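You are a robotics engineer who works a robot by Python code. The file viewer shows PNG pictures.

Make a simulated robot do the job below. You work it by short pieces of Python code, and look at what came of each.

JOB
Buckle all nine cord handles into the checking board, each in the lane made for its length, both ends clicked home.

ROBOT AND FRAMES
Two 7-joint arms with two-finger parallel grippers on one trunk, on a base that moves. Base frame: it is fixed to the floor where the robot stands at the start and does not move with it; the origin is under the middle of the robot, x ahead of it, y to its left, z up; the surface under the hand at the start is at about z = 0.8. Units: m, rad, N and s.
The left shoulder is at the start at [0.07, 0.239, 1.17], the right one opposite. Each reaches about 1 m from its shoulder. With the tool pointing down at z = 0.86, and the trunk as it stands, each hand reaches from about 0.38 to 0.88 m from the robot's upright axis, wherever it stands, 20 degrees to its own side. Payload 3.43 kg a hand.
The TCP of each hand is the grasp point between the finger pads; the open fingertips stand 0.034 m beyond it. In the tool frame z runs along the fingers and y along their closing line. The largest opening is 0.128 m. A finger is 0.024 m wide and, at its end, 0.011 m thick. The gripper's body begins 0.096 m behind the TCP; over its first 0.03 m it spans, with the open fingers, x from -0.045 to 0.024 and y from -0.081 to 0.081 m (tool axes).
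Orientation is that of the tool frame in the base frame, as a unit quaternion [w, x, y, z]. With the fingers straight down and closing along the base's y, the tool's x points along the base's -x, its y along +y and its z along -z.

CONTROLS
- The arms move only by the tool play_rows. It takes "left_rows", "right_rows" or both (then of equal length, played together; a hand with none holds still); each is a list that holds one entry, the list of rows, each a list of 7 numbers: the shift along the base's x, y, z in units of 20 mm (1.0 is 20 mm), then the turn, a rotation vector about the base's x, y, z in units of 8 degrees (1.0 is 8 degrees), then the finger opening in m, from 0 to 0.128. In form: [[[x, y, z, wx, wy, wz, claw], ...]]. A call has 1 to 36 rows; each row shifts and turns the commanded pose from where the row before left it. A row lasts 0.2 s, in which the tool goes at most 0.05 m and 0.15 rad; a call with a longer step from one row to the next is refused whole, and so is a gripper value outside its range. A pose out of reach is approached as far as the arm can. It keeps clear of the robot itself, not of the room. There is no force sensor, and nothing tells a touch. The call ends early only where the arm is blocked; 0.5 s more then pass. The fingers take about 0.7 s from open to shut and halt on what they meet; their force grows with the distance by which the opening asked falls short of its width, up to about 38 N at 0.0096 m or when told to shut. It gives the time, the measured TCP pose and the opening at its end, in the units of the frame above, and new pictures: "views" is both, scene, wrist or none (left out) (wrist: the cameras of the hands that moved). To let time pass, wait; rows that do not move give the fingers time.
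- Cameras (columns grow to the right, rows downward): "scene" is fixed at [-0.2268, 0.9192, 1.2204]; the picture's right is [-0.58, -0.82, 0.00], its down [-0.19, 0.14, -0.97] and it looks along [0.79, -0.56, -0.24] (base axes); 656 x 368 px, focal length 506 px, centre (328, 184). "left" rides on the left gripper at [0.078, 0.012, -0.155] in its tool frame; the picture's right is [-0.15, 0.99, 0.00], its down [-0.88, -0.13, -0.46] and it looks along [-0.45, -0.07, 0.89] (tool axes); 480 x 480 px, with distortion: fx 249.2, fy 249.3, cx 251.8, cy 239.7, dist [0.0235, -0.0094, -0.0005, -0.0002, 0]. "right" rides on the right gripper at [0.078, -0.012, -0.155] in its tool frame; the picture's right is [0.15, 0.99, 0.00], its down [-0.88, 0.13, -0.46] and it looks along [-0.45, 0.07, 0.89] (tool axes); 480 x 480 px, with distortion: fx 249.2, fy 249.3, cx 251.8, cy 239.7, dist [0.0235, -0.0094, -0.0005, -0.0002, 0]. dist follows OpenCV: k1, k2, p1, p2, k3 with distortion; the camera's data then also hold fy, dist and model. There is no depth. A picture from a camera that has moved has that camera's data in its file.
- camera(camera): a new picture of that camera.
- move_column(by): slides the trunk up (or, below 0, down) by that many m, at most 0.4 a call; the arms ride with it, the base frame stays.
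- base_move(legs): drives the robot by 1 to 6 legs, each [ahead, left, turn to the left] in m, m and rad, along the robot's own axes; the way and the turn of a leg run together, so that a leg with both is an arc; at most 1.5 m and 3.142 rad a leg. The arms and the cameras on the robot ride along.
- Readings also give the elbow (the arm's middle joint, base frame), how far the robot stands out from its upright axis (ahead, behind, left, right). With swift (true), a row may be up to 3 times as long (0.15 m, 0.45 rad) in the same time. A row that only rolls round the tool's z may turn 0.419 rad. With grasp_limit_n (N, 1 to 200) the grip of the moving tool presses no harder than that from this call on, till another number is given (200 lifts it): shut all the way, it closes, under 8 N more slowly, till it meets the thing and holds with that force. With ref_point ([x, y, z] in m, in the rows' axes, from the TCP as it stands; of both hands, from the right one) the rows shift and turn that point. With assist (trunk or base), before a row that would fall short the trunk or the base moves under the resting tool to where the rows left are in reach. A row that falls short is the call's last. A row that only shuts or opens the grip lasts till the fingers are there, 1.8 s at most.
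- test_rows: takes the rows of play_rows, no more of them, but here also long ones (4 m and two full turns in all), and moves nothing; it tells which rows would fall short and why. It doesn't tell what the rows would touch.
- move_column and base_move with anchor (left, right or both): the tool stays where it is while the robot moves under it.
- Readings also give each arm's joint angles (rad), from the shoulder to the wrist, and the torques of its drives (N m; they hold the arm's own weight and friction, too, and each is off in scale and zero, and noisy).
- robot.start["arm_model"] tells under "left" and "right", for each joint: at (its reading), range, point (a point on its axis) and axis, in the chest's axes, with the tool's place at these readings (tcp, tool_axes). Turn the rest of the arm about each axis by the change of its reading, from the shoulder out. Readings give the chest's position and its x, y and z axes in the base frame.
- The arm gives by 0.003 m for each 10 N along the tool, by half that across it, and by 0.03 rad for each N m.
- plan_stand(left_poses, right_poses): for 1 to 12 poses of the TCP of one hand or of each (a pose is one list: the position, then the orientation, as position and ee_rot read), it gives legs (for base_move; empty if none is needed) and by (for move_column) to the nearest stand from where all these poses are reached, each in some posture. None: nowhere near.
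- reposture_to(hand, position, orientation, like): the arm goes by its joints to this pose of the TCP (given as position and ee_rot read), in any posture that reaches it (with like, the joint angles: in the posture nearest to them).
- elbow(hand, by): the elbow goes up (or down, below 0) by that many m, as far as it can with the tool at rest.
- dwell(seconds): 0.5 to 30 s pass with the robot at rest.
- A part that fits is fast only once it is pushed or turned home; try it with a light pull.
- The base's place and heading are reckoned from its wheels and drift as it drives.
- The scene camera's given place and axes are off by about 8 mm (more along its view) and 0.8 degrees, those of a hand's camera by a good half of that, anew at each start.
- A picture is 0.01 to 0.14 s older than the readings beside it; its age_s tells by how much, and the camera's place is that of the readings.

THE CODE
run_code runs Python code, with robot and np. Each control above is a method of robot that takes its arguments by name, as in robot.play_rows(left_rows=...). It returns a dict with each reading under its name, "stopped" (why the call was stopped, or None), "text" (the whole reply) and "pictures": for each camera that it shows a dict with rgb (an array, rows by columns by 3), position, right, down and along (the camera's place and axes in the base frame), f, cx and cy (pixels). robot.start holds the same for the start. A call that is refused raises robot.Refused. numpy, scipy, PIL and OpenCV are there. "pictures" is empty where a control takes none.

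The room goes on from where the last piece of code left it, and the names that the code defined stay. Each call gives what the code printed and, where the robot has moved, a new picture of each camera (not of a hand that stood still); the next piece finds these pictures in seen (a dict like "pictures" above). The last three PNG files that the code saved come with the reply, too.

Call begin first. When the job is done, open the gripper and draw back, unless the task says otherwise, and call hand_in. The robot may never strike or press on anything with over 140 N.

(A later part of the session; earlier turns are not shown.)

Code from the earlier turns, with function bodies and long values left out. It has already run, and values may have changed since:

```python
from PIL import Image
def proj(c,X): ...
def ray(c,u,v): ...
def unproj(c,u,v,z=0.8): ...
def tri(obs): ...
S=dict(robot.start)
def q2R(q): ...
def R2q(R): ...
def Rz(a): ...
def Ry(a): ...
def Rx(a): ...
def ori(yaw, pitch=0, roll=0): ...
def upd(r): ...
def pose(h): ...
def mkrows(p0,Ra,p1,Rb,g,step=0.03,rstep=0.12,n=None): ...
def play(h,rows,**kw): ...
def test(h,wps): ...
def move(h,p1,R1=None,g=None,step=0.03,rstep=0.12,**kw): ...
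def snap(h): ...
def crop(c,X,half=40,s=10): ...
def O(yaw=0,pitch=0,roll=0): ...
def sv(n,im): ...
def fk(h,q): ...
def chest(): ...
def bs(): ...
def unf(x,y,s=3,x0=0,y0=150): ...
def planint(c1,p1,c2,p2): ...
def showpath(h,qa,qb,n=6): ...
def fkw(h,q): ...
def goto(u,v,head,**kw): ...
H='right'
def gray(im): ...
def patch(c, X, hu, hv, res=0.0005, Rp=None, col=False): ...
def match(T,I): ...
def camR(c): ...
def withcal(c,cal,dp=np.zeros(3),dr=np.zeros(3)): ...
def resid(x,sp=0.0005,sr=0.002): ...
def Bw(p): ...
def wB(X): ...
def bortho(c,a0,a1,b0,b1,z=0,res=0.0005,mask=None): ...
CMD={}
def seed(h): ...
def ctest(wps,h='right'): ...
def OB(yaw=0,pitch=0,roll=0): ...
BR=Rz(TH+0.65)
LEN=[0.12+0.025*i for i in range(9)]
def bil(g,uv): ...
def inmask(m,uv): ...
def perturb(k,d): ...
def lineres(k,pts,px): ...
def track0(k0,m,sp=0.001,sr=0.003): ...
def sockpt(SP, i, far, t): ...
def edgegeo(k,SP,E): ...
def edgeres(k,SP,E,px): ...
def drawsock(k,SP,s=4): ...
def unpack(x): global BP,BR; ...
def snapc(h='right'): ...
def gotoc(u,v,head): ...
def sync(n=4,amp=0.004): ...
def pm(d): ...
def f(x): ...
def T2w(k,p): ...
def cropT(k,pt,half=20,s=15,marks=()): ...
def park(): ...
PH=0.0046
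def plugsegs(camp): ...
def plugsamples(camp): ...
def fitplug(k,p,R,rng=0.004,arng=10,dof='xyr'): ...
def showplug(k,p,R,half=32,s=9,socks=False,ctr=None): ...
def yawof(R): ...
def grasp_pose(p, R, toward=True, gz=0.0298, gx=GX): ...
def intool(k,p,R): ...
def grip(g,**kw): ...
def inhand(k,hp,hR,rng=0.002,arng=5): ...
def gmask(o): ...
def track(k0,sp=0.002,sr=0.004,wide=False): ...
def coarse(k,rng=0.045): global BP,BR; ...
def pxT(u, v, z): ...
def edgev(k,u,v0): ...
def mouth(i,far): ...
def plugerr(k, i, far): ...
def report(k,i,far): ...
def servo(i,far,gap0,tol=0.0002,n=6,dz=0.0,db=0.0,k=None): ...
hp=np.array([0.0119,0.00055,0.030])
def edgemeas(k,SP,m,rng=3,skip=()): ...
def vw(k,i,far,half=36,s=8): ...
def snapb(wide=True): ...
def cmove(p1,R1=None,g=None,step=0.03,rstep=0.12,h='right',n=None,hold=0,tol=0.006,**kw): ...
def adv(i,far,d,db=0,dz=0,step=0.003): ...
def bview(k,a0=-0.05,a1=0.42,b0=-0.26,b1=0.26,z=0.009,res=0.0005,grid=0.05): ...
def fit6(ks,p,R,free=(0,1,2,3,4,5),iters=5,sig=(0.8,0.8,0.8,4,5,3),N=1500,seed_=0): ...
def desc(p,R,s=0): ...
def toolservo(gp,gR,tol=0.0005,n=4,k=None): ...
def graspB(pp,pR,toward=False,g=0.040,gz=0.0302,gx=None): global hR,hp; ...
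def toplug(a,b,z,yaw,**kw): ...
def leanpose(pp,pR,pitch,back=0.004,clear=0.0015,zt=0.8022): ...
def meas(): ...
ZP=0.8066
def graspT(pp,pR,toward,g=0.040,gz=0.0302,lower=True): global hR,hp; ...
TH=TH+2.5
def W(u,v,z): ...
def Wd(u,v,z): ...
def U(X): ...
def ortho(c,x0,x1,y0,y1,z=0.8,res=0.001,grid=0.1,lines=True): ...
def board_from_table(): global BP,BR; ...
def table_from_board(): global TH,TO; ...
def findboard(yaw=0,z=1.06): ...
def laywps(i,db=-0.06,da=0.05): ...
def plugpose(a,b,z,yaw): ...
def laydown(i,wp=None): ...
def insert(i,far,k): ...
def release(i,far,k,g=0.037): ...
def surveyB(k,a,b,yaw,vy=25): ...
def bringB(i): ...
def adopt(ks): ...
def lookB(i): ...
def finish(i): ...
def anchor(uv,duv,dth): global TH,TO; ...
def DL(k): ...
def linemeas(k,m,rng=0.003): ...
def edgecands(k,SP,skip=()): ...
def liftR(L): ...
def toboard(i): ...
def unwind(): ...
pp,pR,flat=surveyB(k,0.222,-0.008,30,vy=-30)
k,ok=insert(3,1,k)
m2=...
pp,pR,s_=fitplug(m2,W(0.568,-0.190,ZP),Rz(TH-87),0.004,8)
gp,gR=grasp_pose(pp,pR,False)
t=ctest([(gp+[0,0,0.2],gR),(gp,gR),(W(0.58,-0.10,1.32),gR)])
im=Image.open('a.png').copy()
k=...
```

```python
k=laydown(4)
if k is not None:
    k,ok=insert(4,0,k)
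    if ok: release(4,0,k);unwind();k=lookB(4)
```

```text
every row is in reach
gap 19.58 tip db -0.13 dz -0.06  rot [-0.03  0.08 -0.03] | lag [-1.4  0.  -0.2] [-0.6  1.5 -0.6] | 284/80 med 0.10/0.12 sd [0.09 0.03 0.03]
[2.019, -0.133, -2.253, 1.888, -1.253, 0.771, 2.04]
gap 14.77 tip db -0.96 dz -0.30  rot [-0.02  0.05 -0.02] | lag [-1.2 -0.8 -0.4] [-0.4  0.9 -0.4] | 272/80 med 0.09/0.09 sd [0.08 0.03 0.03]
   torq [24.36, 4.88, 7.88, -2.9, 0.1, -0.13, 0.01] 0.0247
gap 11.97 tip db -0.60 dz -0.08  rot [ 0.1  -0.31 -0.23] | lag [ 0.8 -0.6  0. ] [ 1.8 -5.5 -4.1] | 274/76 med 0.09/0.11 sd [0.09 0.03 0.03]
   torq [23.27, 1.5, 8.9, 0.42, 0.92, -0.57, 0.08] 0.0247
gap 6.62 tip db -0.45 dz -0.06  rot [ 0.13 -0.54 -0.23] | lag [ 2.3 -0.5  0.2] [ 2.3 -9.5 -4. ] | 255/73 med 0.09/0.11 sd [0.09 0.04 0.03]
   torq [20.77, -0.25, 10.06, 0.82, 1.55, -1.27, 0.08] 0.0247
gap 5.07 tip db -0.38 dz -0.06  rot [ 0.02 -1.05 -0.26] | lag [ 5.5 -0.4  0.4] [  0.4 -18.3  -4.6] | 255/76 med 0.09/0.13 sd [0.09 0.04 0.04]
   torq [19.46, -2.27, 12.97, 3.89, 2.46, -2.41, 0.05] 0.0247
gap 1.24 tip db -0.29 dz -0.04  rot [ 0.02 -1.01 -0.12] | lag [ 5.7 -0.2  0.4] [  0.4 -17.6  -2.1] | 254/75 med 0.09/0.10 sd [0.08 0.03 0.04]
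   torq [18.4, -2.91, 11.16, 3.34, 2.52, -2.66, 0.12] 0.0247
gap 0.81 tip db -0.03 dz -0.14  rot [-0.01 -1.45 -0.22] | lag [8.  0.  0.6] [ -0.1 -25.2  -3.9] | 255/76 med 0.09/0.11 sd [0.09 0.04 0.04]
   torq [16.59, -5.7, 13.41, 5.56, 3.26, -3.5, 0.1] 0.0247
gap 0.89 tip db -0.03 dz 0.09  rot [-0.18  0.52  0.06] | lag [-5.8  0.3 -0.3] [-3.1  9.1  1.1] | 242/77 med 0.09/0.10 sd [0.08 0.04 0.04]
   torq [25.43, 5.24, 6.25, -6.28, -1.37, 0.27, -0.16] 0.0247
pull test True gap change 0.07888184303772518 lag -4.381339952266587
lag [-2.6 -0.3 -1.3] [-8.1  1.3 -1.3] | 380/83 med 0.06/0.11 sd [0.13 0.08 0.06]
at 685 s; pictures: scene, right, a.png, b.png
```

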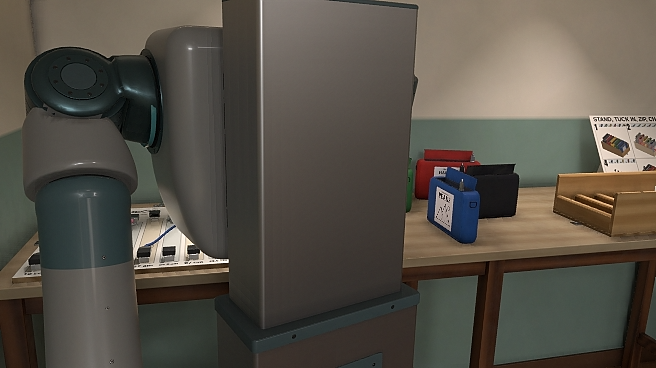

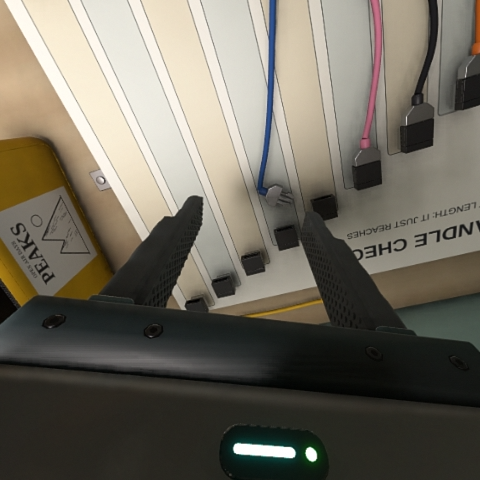

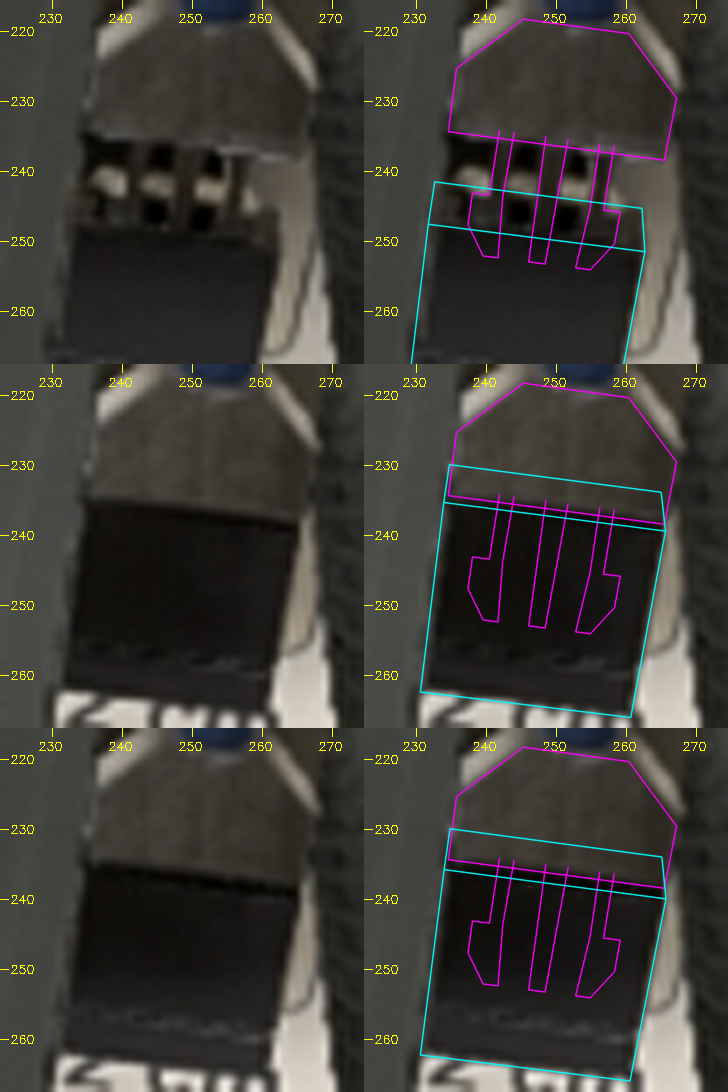

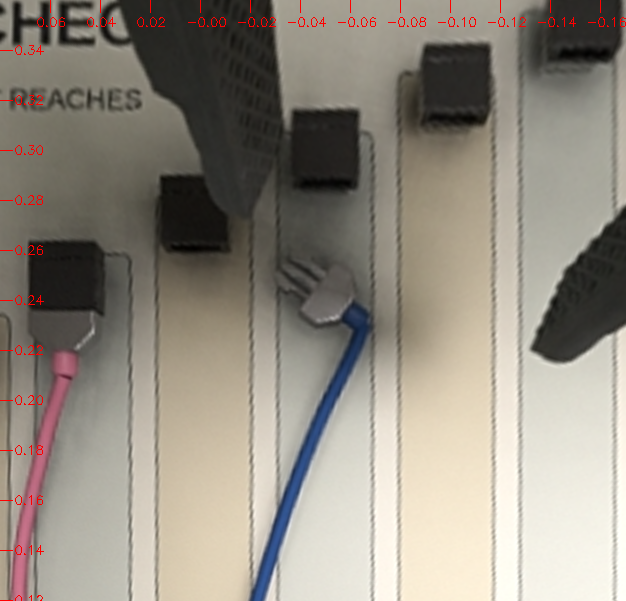

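```python
def straighten(pp,pR,a,b,yaw,gx=0.006):
    graspB(pp,pR,gx=gx);Image.open('a.png').copy().save('d.png')
    p=wB(pp);yw=yawof(BR.T@pR)
    toplug(p[0],p[1],0.008,yw,step=0.004);toplug(a,b,0.008,yaw,step=0.005,rstep=0.08,hold=2)
    k=snapb();e=wB(T2w(k,hp))[2]-PH-0.0004;cmove(CMD[H][0]-[0,0,e],step=0.003,hold=2)
    grip(0.04);cmove(CMD[H][0]+[0,0,0.04],step=0.01,hold=2);k=snapb()
    p2,R2,s=fitplug(k,Bw([a,b,PH]),BR@Rz(yaw),0.004,12);desc(p2,R2,s);sv('a',showplug(k,p2,R2,40,7));return k,p2,R2
pp,pR,flat=surveyB(k,0.2455,-0.046,57,vy=-20)
if flat: k,pp,pR=straighten(pp,pR,0.250,-0.058,-15)
```

```text
board [0.5135 0.8934 0.8134] 0.7257682271111712
plug [246.  -47.    4.6] yaw 55.0 pitch(nose down) 0.0 roll 0.0 score 1.40
plug [245.8 -46.8   5.1] yaw 52.6 pitch(nose down) -0.3 roll -0.1 score 1.41
board [0.5125 0.895  0.812 ] 0.6260166997650174
plug [245.7 -46.6   4.6] yaw 51.8 pitch(nose down) 0.0 roll 0.0 score 1.29
tool err [-0.21 -0.03 -0.07] [ 0.35 -0.11  0.22] lag [-0.5 -0.1 -0.8] [-4.4 -2.9  0.2] | 261/38 med 0.13/0.05 sd [0.1  0.03 0.05]
tool err [-0.31 -0.12 -0.03] [-0.05  0.1   0.21] lag [-0.3  0.4 -0.7] [-0.8 -5.2 -5.7] | 259/37 med 0.12/0.07 sd [0.1  0.03 0.05]
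opening 0.025
plug [245.6 -46.5   4.6] yaw 54.0 pitch(nose down) 0.0 roll 0.0 score 1.32
in hand [-5.6737  0.8693 30.1715] [ 0.0279 -0.0007 -2.069 ] 0.025
plug [248.9 -57.    4.6] yaw -9.5 pitch(nose down) 0.0 roll 0.0 score 1.72
at 702 s; pictures: scene, right, c.png, d.png, a.png
```

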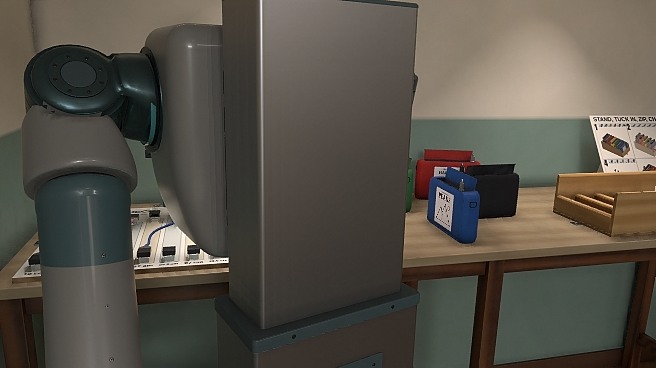

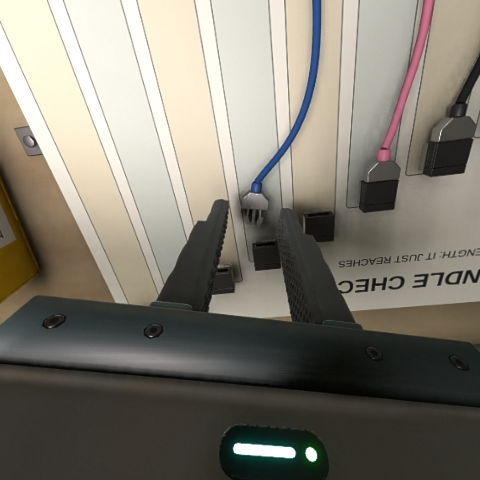

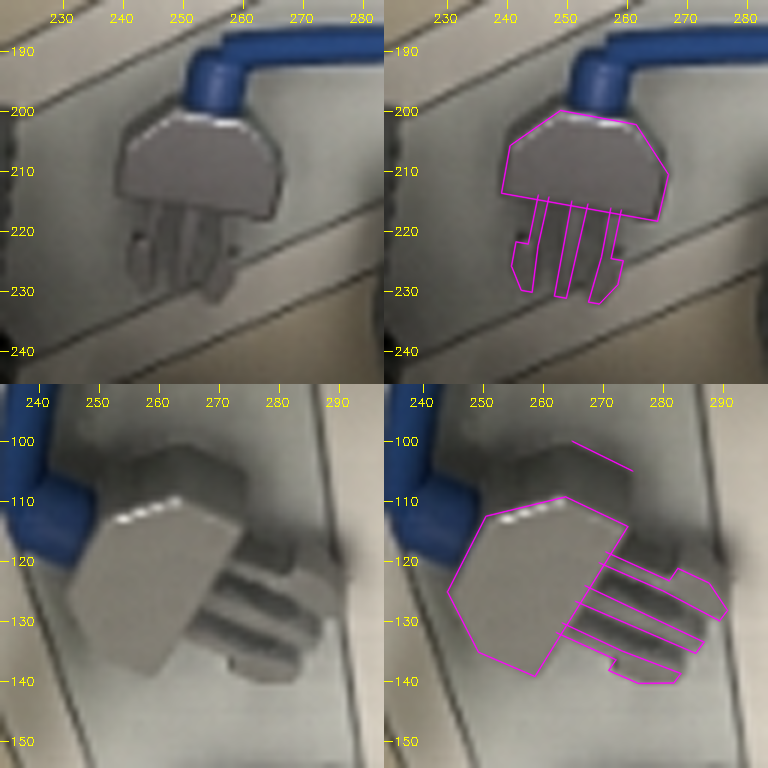

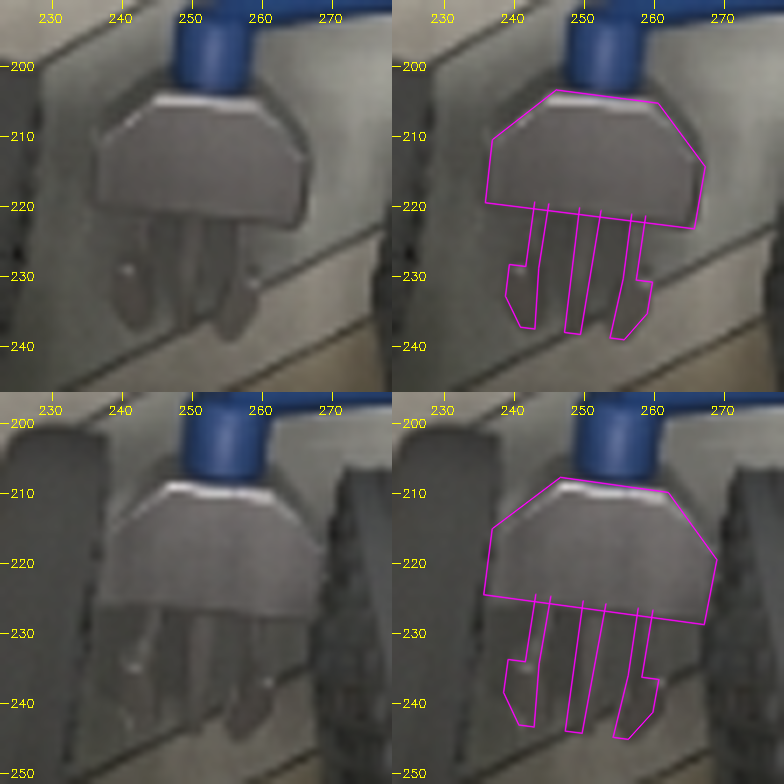

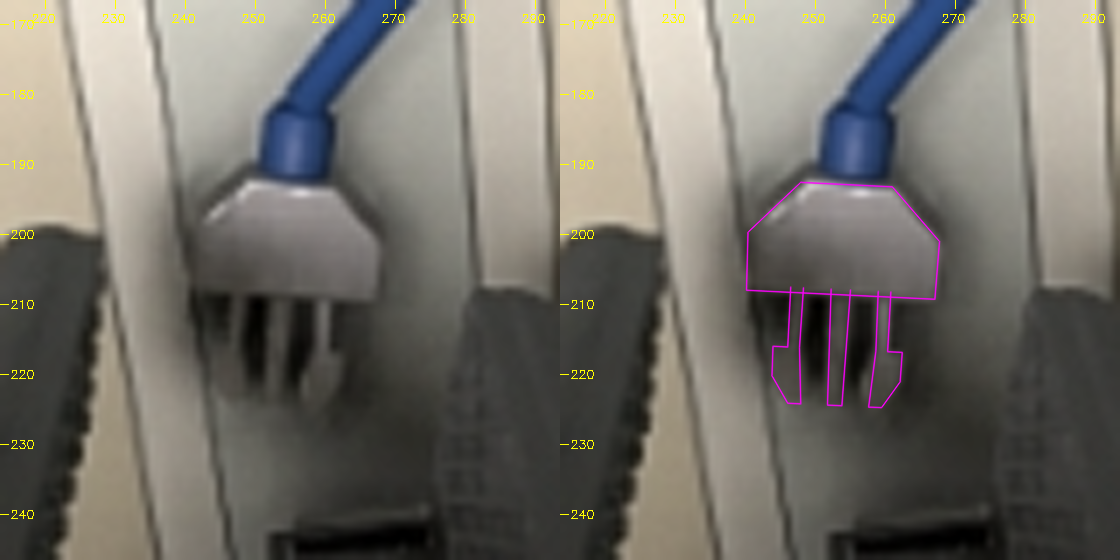

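```python
k=graspB(pp,pR);hp[1]=0.00045;Image.open('a.png').copy().save('c.png');ok=False
if 0.024<k['open']<0.0255 and 0.0128<-hp[0]<0.0145:
    k=bringB(4)
    if k is not None:k,ok=insert(4,1,k)
if ok:release(4,1,k);finish(4)
```

```text
plug [249.1 -57.    4.6] yaw -10.4 pitch(nose down) 0.0 roll 0.0 score 1.49
tool err [-1.31 -0.8   0.94] [-0.05 -0.12 -0.35] lag [-0.7  0.6 -0.4] [-5.7  4.9  3.1] | 260/38 med 0.11/0.11 sd [0.11 0.04 0.04]
tool err [-0.07 -0.45  0.37] [-0.19  0.03  0.17] lag [-1.4  0.9 -1. ] [-4.   0.4 -2.8] | 260/36 med 0.11/0.12 sd [0.13 0.04 0.04]
opening 0.0249
plug [249.2 -56.7   4.6] yaw -11.4 pitch(nose down) 0.0 roll 0.0 score 1.46
in hand [-13.5626   0.4902  29.7717] [ 0.1315 -0.1063  0.8262] 0.0249
every row is in reach
gap 25.34 tip db 1.35 dz -0.35  rot [-0.02 -0.17  0.02] | lag [-2.4  1.4 -0.5] [-0.4 -3.   0.3] | 296/36 med 0.10/0.06 sd [0.1  0.04 0.04]
gap 20.27 tip db -0.31 dz -0.70  rot [-0.13 -0.06 -0.01] | lag [-2.7  1.1 -1.2] [-2.7 -4.1  0.2] | 294/37 med 0.10/0.05 sd [0.09 0.04 0.04]
gap 19.51 tip db -0.60 dz -0.68  rot [-0.13 -0.11 -0.04] | lag [-2.3  0.5 -1.9] [-2.7 -4.9 -0.3] | 295/35 med 0.10/0.07 sd [0.09 0.04 0.05]
gap 20.00 tip db 0.11 dz -0.23  rot [-0.1   0.42 -0.05] | lag [-2.1  0.8 -1.8] [-4.4  2.5 -1.1] | 297/36 med 0.10/0.08 sd [0.09 0.04 0.04]
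[1.738, 0.103, -2.035, 1.403, -1.304, 1.168, -1.62]
gap 14.36 tip db -0.13 dz -0.10  rot [-0.08  0.43 -0.04] | lag [-1.5  0.6 -1.7] [-4.1  2.6 -1. ] | 290/37 med 0.11/0.06 sd [0.09 0.04 0.05]
   torq [30.71, -0.77, 9.09, -2.62, -0.13, -0.24, -0.02] 0.0249
gap 12.34 tip db -0.06 dz -0.34  rot [-0.12  0.76  0.02] | lag [-4.3  0.6 -1.7] [-4.8  8.3  0. ] | 287/38 med 0.10/0.08 sd [0.09 0.04 0.05]
   torq [33.19, 2.56, 9.8, -5.42, -0.83, -0.19, 0.04] 0.0249
gap 6.20 tip db 0.32 dz -0.44  rot [-0.11  0.94  0.03] | lag [-5.1  1.  -1.7] [-4.5 11.4  0.2] | 281/39 med 0.11/0.07 sd [0.09 0.04 0.05]
   torq [33.17, 2.29, 8.09, -7.77, -1.88, -0.48, -0.04] 0.0249
gap 4.56 tip db 0.51 dz -0.48  rot [-0.1   1.48  0.09] | lag [-8.2  1.2 -1.5] [-4.4 20.9  1.4] | 277/42 med 0.11/0.06 sd [0.08 0.04 0.05]
   torq [35.04, 6.14, 6.24, -10.04, -3.53, -0.81, 0.1] 0.0249
gap 0.55 tip db 0.42 dz -0.58  rot [-0.16  1.4   0.12] | lag [-8.2  1.1 -1.6] [-5.5 19.6  1.8] | 270/43 med 0.11/0.07 sd [0.08 0.04 0.06]
   torq [34.82, 5.2, 7.71, -10.27, -3.34, -0.85, 0.01] 0.0249
gap 0.02 tip db 0.28 dz -0.82  rot [-0.3   1.78  0.09] | lag [-10.5   1.   -1.7] [-7.8 26.1  1.3] | 270/42 med 0.10/0.08 sd [0.08 0.04 0.06]
   torq [37.24, 6.78, 6.64, -12.39, -4.64, -1.43, -0.03] 0.0249
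gap 0.00 tip db 0.25 dz -0.65  rot [0.06 0.1  0.04] | lag [ 2.5  0.9 -2.4] [-1.7 -3.1  0.4] | 267/47 med 0.10/0.07 sd [0.08 0.04 0.05]
   torq [31.91, -1.28, 10.49, -0.32, 1.7, 0.48, 0.13] 0.0249
pull test True gap change -0.02171859096306017 lag -4.644784827647901
board [0.5139 0.8929 0.813 ] 0.6302566928658067
at 726 s; pictures: scene, right, c.png, a.png, b.png
```

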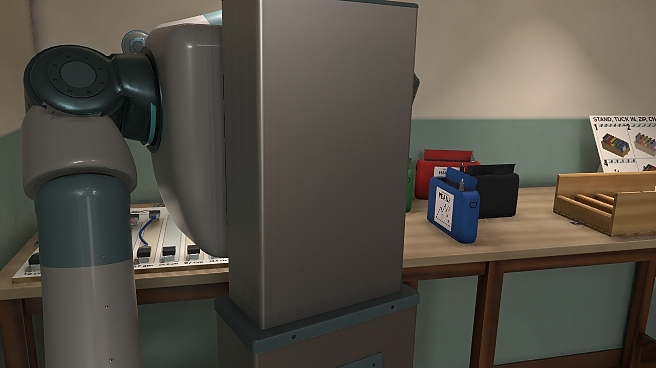

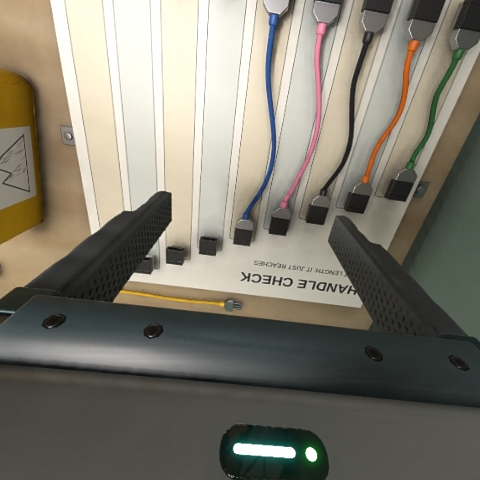

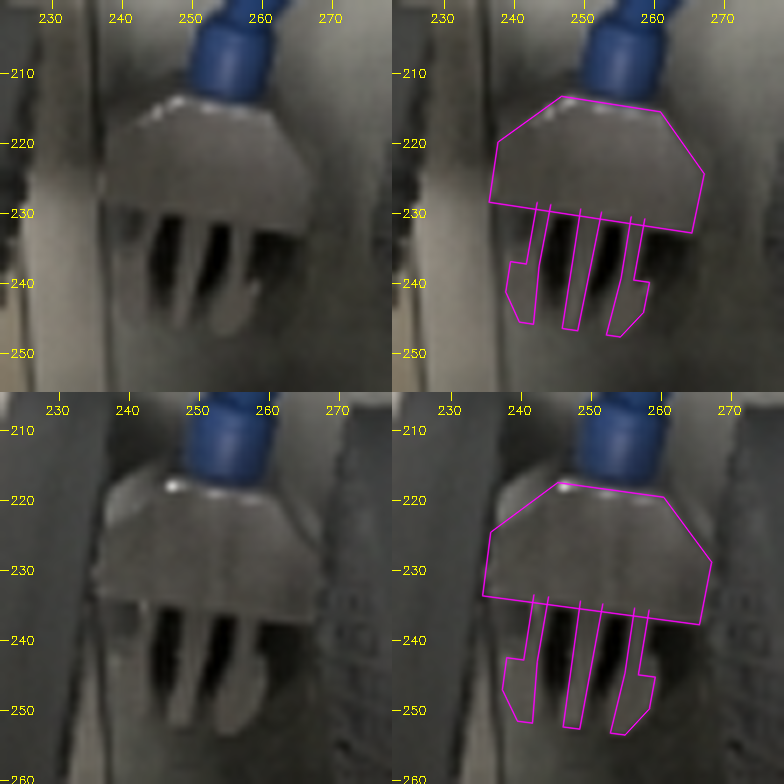

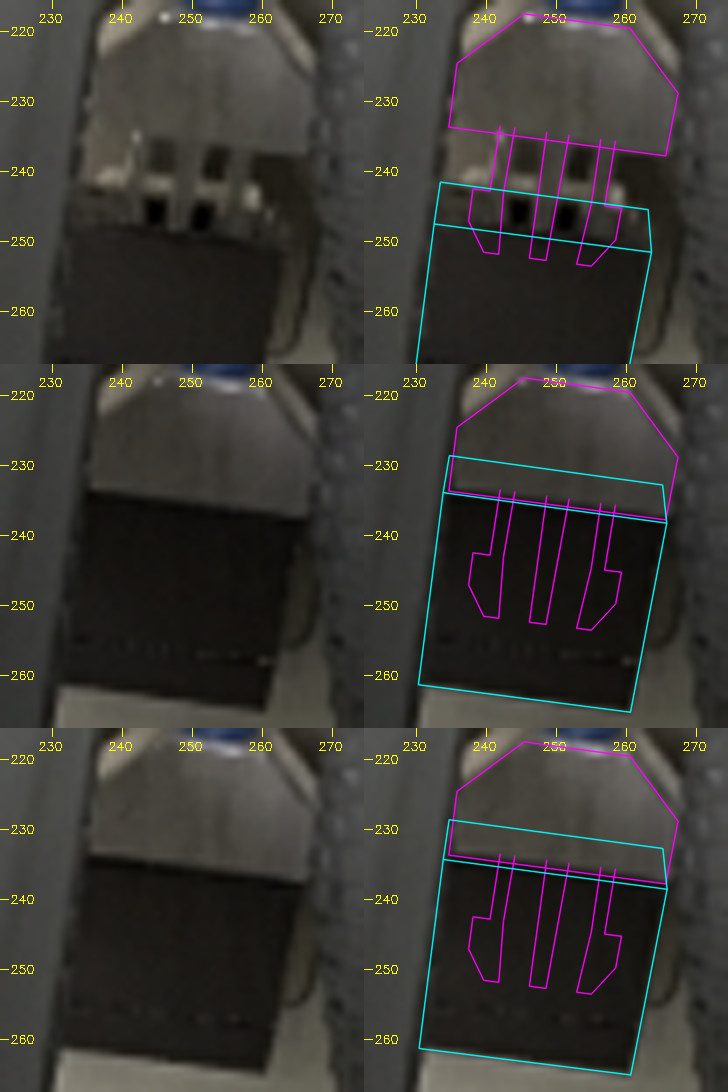

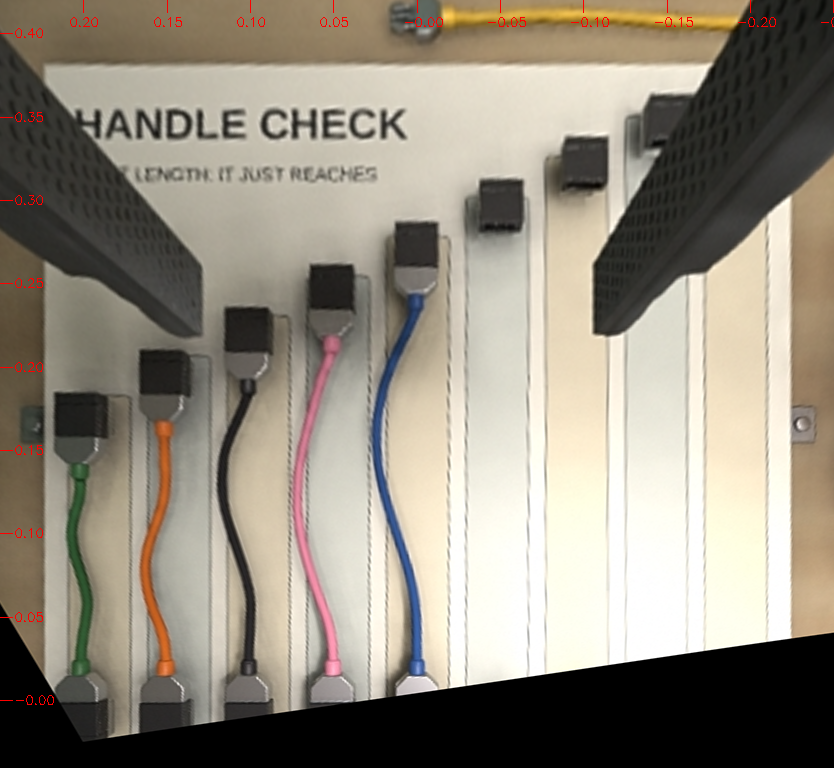

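```python
cmove(Bw([0.2,-0.05,0.25]),OB(0),tol=0.008)
gotoc(0.18,0.68,12);sync(2);k=findboard()
cmove(Bw([0.33,-0.12,0.24]),OB(0,10),hold=2,tol=0.008);y1=snapb();print(y1['info'])
cmove(Bw([0.38,-0.03,0.12]),OB(0,25),g=0.06,hold=2,tol=0.008);y2=snapb();print(y2['info']);bs()
ZPB=ZP-0.813
pl_,Rl_,s_=fitplug(y1,Bw([0.423,0.0,ZPB]),BR@Rz(90),0.008,10);desc(pl_,Rl_,s_)
pr_,Rr_,s_=fitplug(y1,Bw([0.425,-0.29,ZPB]),BR@Rz(-90),0.008,10);desc(pr_,Rr_,s_);print('shoulder to shoulder',np.linalg.norm(pl_-pr_))
p6,R6,s6=fit6([y1,y2],pl_,Rl_,sig=(1.2,1.2,1,3,3,4));desc(p6,R6,s6)
sv('a',np.vstack([showplug(y2,p6,R6,32,7),showplug(y1,pr_,Rr_,32,7)]));sv('b',bview(y1,0.25,0.52,-0.35,0.1,z=ZPB,res=0.0005,grid=0.02))
```

```text
base u,v,head [0.1806 0.6757] 11.914319352106226 out [0.649, 0.299, 0.326, 0.39] elbows [-0.0366  0.9052  0.8071] [0.6858 0.462  1.3497]
sync [ 0.8849  1.1299 -0.544  -1.282   3.5093  0.2649] tcp-cam [ 0.1241 -0.1847  0.2196  2.2384  1.2209 -0.3987]
coarse (np.float64(-111.08746656942913), array([-0.029,  0.049,  0.   ]), np.float64(0.5))
lag [-1.3 -0.8  0.5] [-0.3 -1.5  9.2] | 333/103 med 0.08/0.11 sd [0.42 0.23 0.22]
board [0.4842 0.9455 0.8125] 0.6241136201845379
lag [-0.  0.  0.] [-0.3 -1.6  0. ] | 332/103 med 0.08/0.12 sd [0.42 0.23 0.22]
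board [0.4842 0.9455 0.8125] 0.6231366196361279
base u,v,head [0.2076 0.6235] 12.055774291496263 out [0.649, 0.299, 0.326, 0.39] elbows [-0.0098  0.8529  0.8071] [0.7146 0.4068 1.3516]
lag [-0.7 -0.5  0.6] [-1.7  1.6 -1.3] | 163/99 med 0.08/0.10 sd [0.73 0.39 0.23]
lag [ 0.1 -1.1  0. ] [-5.8  4.5 -1.5] | 25/59 med 0.07/0.11 sd [0.25 0.16 0.46]
base u,v,head [0.2076 0.6235] 12.055774291496263 out [0.752, 0.299, 0.327, 0.304] elbows [-0.0118  0.8548  0.8123] [0.7135 0.5577 1.2681]
plug [430.9   0.7  -6.4] yaw 104.0 pitch(nose down) 0.0 roll 0.0 score 0.83
plug [ 416.  -286.    -6.4] yaw -97.1 pitch(nose down) 0.0 roll 0.0 score 1.03
shoulder to shoulder 0.28706746680876233
plug [429.3   1.8  -0.1] yaw 120.5 pitch(nose down) 8.0 roll -29.3 score 0.83
at 734 s; pictures: scene, right, left, a.png, b.png
```

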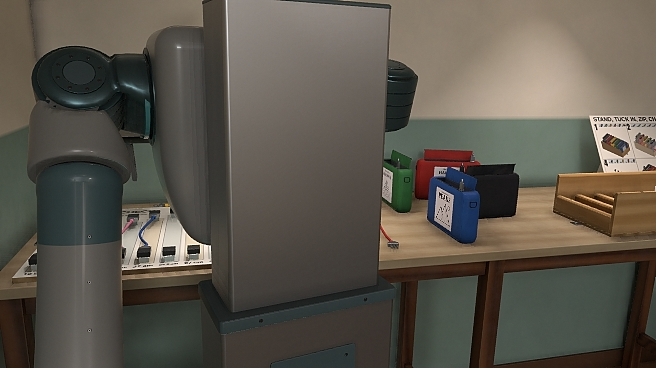

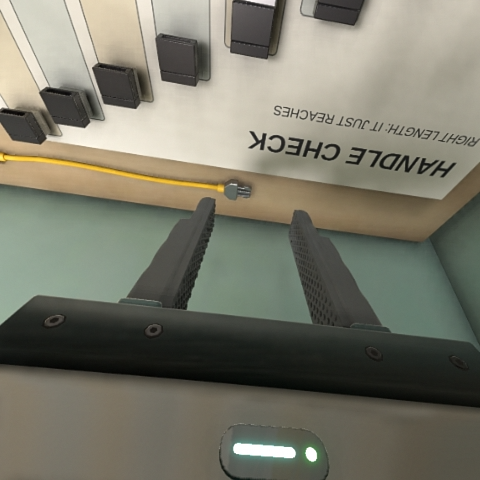

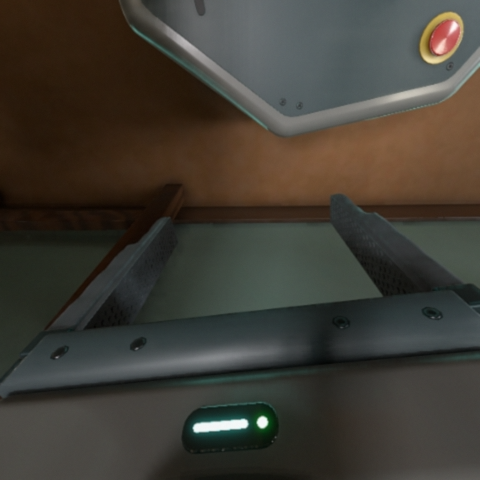

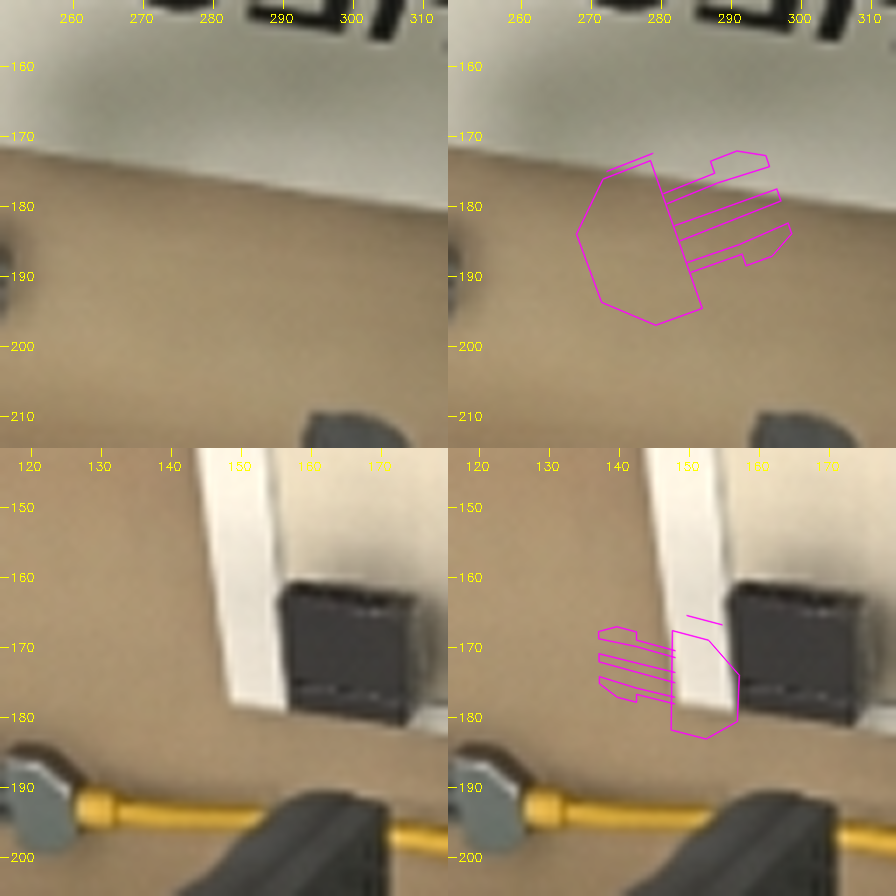

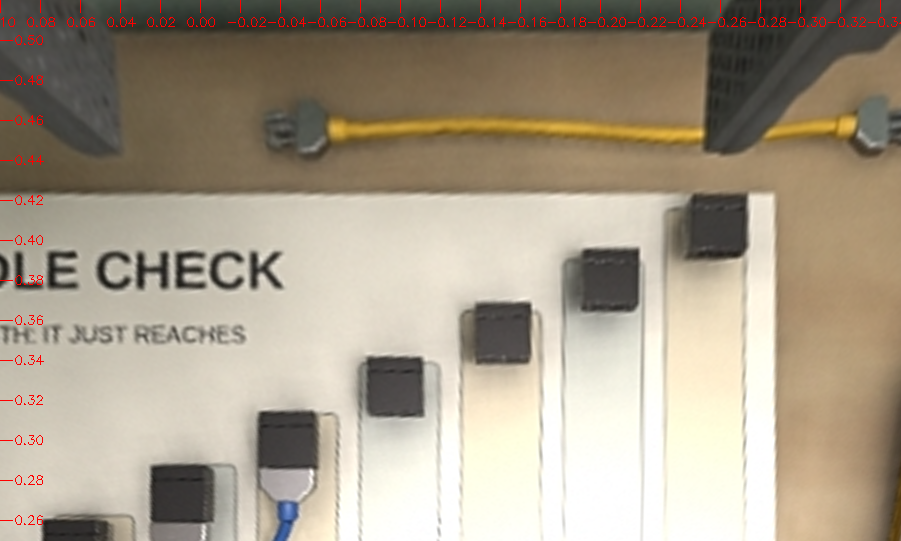

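```python
BP=Bw([0.025,-0.05,0]);table_from_board()
cmove(Bw([0.12,-0.02,0.22]),OB(0,5),g=0.128,hold=2,tol=0.008);k=snapb();print(k['info']);adopt([k]);k=snapb();table_from_board();bs()
sv('c',bview(k,-0.06,0.42,-0.25,0.25,z=0.012,res=0.0007,grid=0.05))
cmove(Bw([0.33,-0.13,0.24]),OB(0,10),hold=2,tol=0.008);y1=snapb();print(y1['info'])
cmove(Bw([0.38,-0.01,0.12]),OB(0,20),g=0.07,hold=2,tol=0.008);y2=snapb();print(y2['info']);bs()
pl_,Rl_,s_=fitplug(y2,Bw([0.425,0.003,ZPB]),BR@Rz(90),0.008,10);desc(pl_,Rl_,s_)
pr_,Rr_,s_=fitplug(y1,Bw([0.428,-0.285,ZPB]),BR@Rz(-90),0.008,10);desc(pr_,Rr_,s_);print('shoulder to shoulder',np.linalg.norm(pl_-pr_))
p6,R6,s6=fit6([y1,y2],pl_,Rl_,sig=(1.2,1.2,1,3,3,4));desc(p6,R6,s6)
sv('a',np.vstack([showplug(y2,p6,R6,32,7),showplug(y1,pr_,Rr_,32,7)]));sv('b',bview(y1,0.25,0.52,-0.35,0.1,z=ZPB,res=0.0005,grid=0.02))
```

```text
lag [ 1.  -1.9 -0.3] [-0.3  0.6 -0.2] | 509/144 med 0.08/0.12 sd [0.17 0.12 0.06]
board [0.5099 0.8952 0.8128] 0.6607014502303521
base u,v,head [0.183  0.6714] 12.04507284126591 out [0.543, 0.299, 0.327, 0.306] elbows [-0.0371  0.9034  0.8076] [0.6679 0.552  1.3639]
lag [-3.   0.5 -0. ] [-1.5 -3.1  3.1] | 182/96 med 0.08/0.08 sd [0.66 0.34 0.22]
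lag [-2.7  0.2 -1.5] [-4.1 -2.5 -2.7] | 29/57 med 0.10/0.15 sd [0.29 0.18 0.42]
base u,v,head [0.1831 0.6713] 12.04507284126591 out [0.767, 0.299, 0.327, 0.307] elbows [-0.0356  0.9036  0.812 ] [0.7001 0.5756 1.2528]
plug [428.9   0.2  -6.4] yaw 89.3 pitch(nose down) 0.0 roll 0.0 score 1.28
plug [ 431.2 -290.4   -6.4] yaw -88.2 pitch(nose down) 0.0 roll 0.0 score 1.49
shoulder to shoulder 0.2906895801366123
plug [430.7   0.5  -8.2] yaw 88.8 pitch(nose down) 0.7 roll -4.4 score 1.25
at 740 s; pictures: scene, right, c.png, a.png, b.png
```

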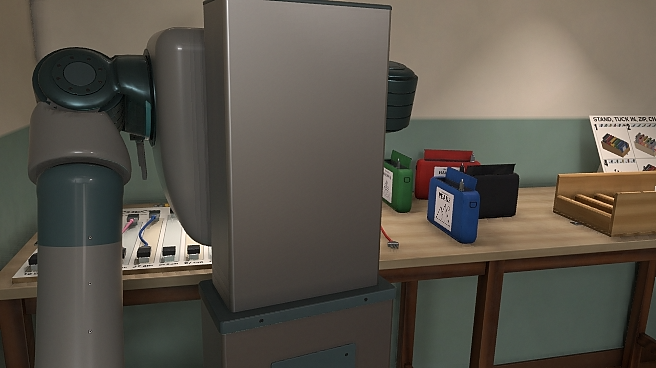

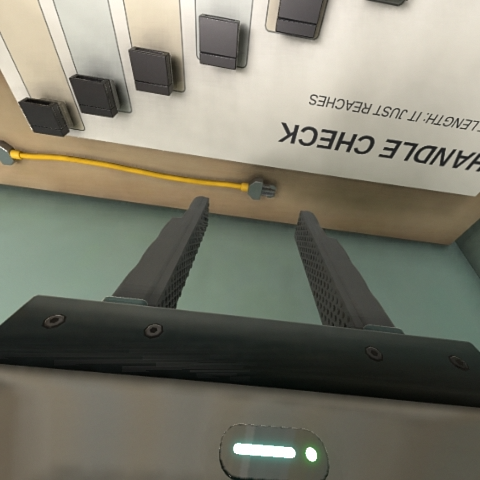

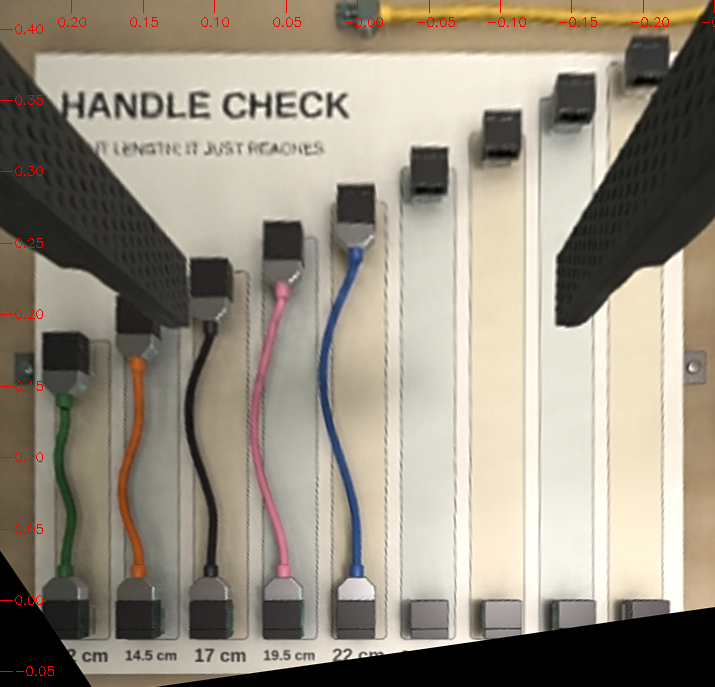

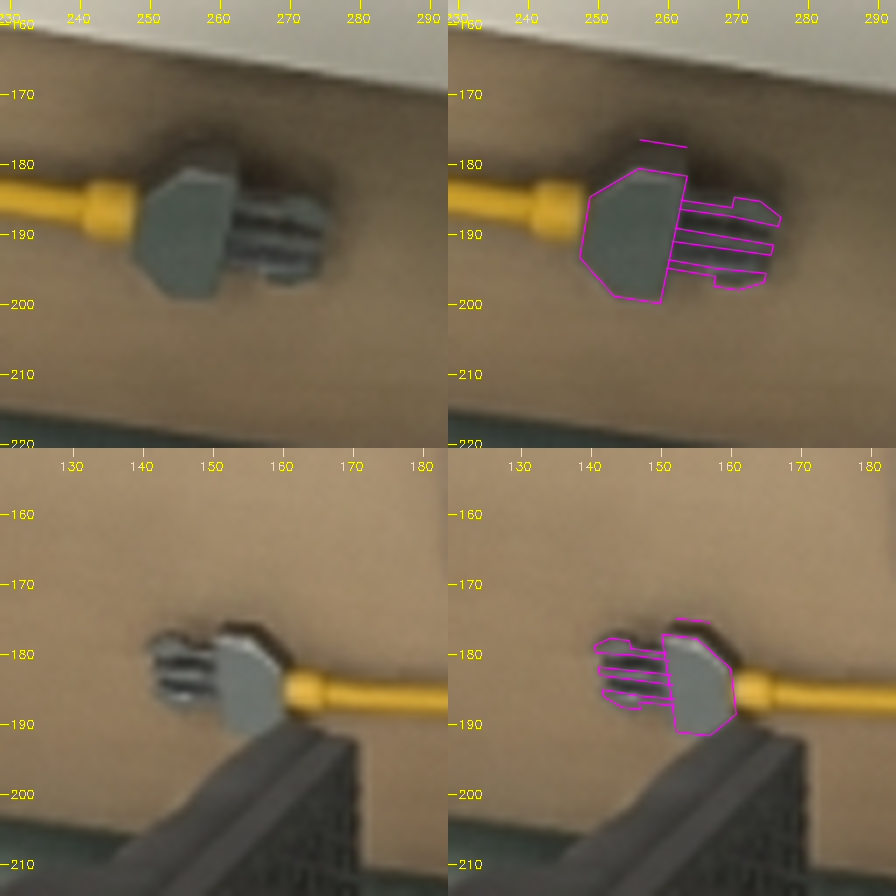

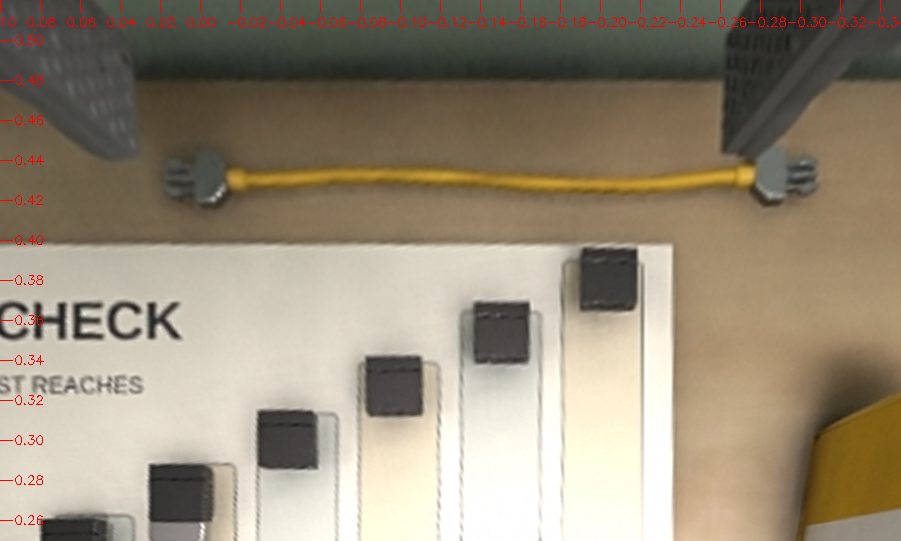

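```python
adopt([y2])
pp=Bw([0.4295,0.0003,ZPB]);pR=BR@Rz(89)
def leanY(pp,th=20,pitch=50,zt=-0.0112,clear=0.0015):
    Rt=OB(-91-th,-pitch);d=BR@Rz(89-th)@[1,0,0];n=np.cross([0,0,1],d)
    c=pp-pR[:,0]*0.004;c[2]=BP[2]+zt+clear
    return c-Rt@[-0.012,0.0004,0.034],Rt,d
gp,gR,dl=leanY(pp)
wp=[(Bw([0.33,-0.03,0.20]),OB(-60,-5)),(gp-dl*0.03+BR@[-0.04,0,0.14],gR),(gp-dl*0.012+[0,0,0.04],gR),(gp,gR)]
t=ctest(wp);print(t)
def armpts():
    p,R,pts=fkw('right',S['right_joint angles']);print('elbow',U(pts[3]),'wrist',U(pts[5]),S['right_joint angles'])
if 'every' in t:
    cmove(*wp[0],g=0.034,tol=0.008);cmove(*wp[1],tol=0.008,hold=1);armpts();k=snapb();print(k['info'])
```

```text
board [0.5136 0.8922 0.8143] 0.8054305761105276
every row is in reach
elbow [0.7129 0.3792 1.2577] wrist [0.8189 0.6746 1.132 ] [1.833, 0.435, -2.079, 1.66, -1.644, 0.309, 0.354]
lag [2.8 2.3 3.2] [ 0.7  2.1 -2.1] | 48/33 med 0.07/0.10 sd [0.69 0.5  0.95]
at 746 s; pictures: scene, right
```

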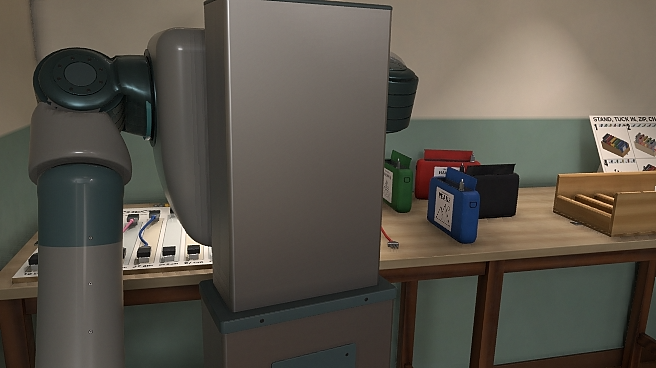

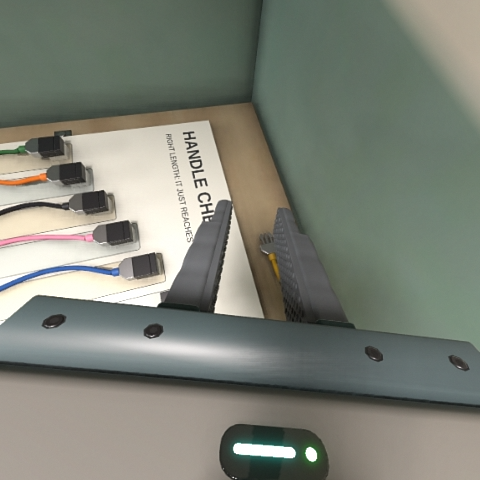

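```python
upd(robot.elbow(hand='right',by=0.07));armpts()
OF=[]
def look2():
    k=snapc();OF.extend([k['tp']-CMD[H][0],pose(H)[0]-CMD[H][0]]);return perturb(k,np.r_[CMD[H][0]+np.mean(OF,0)-k['tp'],0,0,0])
k=look2();pp=pp+OF[0];pp[2]=ZP
def leanY(pp,th=20,pitch=50,clear=0.0018):
    Rt=OB(-91-th,-pitch);d=BR@Rz(89-th)@[1,0,0]
    c=pp-pR[:,0]*0.004;c[2]=ZP-PH+clear
    return c-Rt@[-0.012,0.0004,0.034],Rt,d
ims=[]
for dz,back,rng in((0.045,0.012,0.006),(0.018,0.003,0.003)):
    gp,gR,dl=leanY(pp);cmove(gp-np.mean(OF,0)-dl*back+[0,0,dz],gR,step=0.012,hold=2,tol=0.01);k=look2();armpts()
    pp,pR,s_=fitplug(k,pp,pR,rng,5);desc(pp,pR,s_);ims.append(showplug(k,pp,pR,45,6))
print(np.array(OF)*1e3)
sv('a',np.vstack(ims))
```

```text
elbow [0.6978 0.4272 1.325 ] wrist [0.8192 0.6763 1.1311] [2.011, 0.302, -2.395, 1.658, -1.323, 0.042, 0.223]
elbow [0.7265 0.431  1.1958] wrist [0.8655 0.6946 1.0361] [1.676, 0.319, -2.154, 1.391, -1.269, 0.183, -0.094]
plug [427.5  -3.8  -7.7] yaw 89.3 pitch(nose down) 0.0 roll 0.0 score 1.24
elbow [0.7275 0.4378 1.173 ] wrist [0.8672 0.6984 1.009 ] [1.62, 0.304, -2.142, 1.347, -1.276, 0.171, -0.122]
plug [426.7  -3.5  -7.7] yaw 88.3 pitch(nose down) 0.0 roll 0.0 score 1.39
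[[ 1.0514 -1.0487  1.2268]
 [ 0.4859 -1.8262  1.3623]
 [ 0.5328 -0.5785  1.1737]
 [-1.6164 -1.1775  0.8472]
 [ 2.0198 -0.8547  1.0321]
 [ 0.4438 -2.9329  0.5052]]
at 751 s; pictures: scene, right, a.png
```

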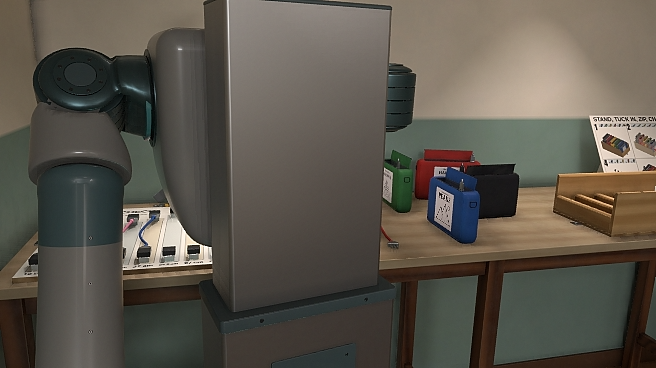

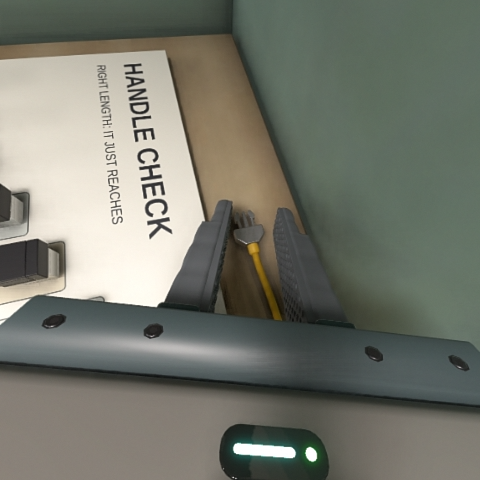

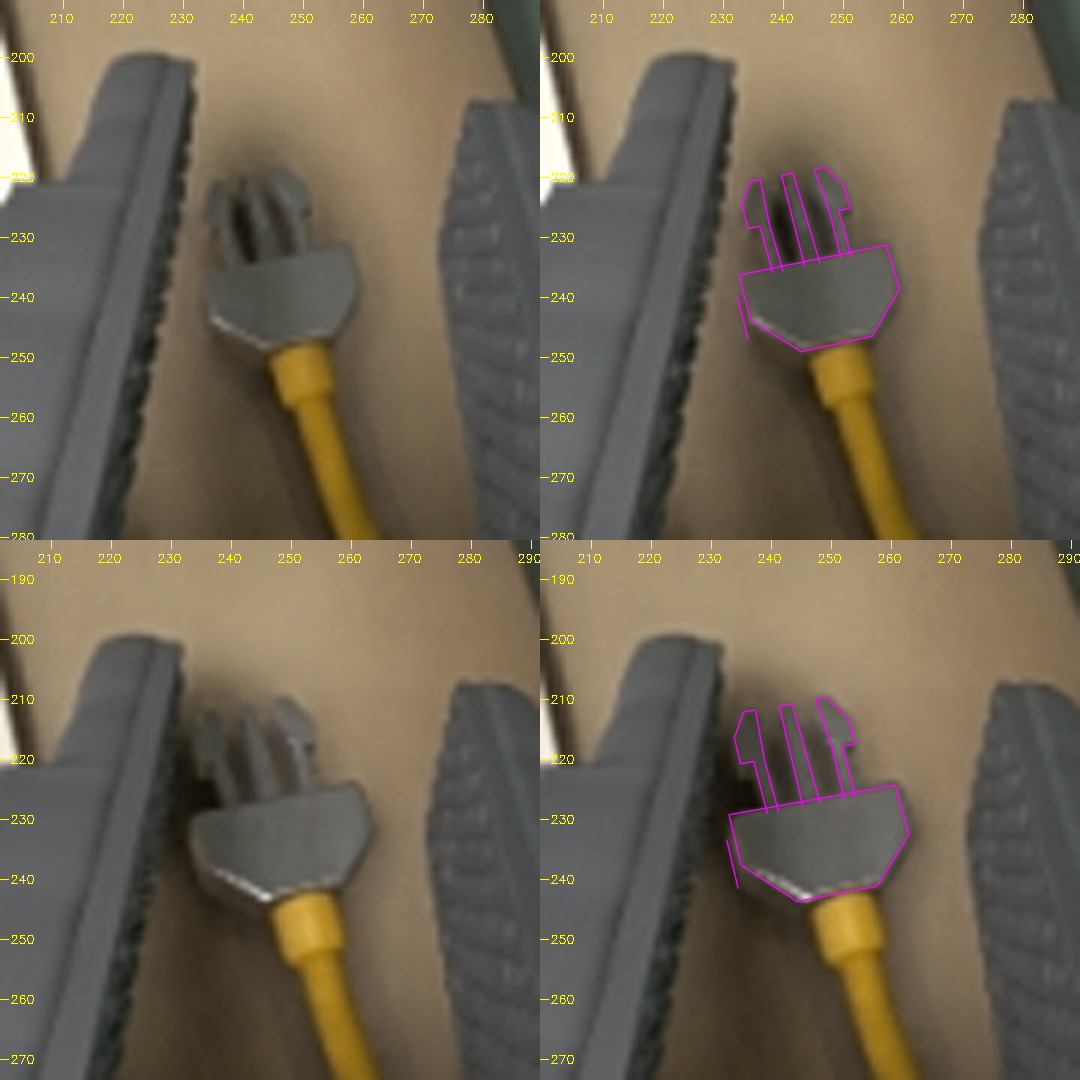

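```python
gp,gR,dl=leanY(pp);cmove(gp-np.mean(OF,0),gR,step=0.005,hold=2,tol=0.008);k=look2();print(np.array(OF[-2:])*1e3)
i0=showplug(k,pp,pR,45,6)
print(grip(0.0));k=look2();i1=crop(k,pp,45,6)
cmove(CMD[H][0]+BR@[-0.004,0.0,0.03],step=0.008,hold=2,tol=0.008);k=look2();i2=crop(k,pp+BR@[-0.004,0,0.03],45,6);print(k['open'])
sv('a',np.vstack([i0,np.hstack([i1,i2])]))
```

```text
[[ 3.1515 -0.4486  0.4727]
 [ 0.0092 -3.2527 -0.4227]]
0.0257
0.0257
at 754 s; pictures: scene, right, a.png
```

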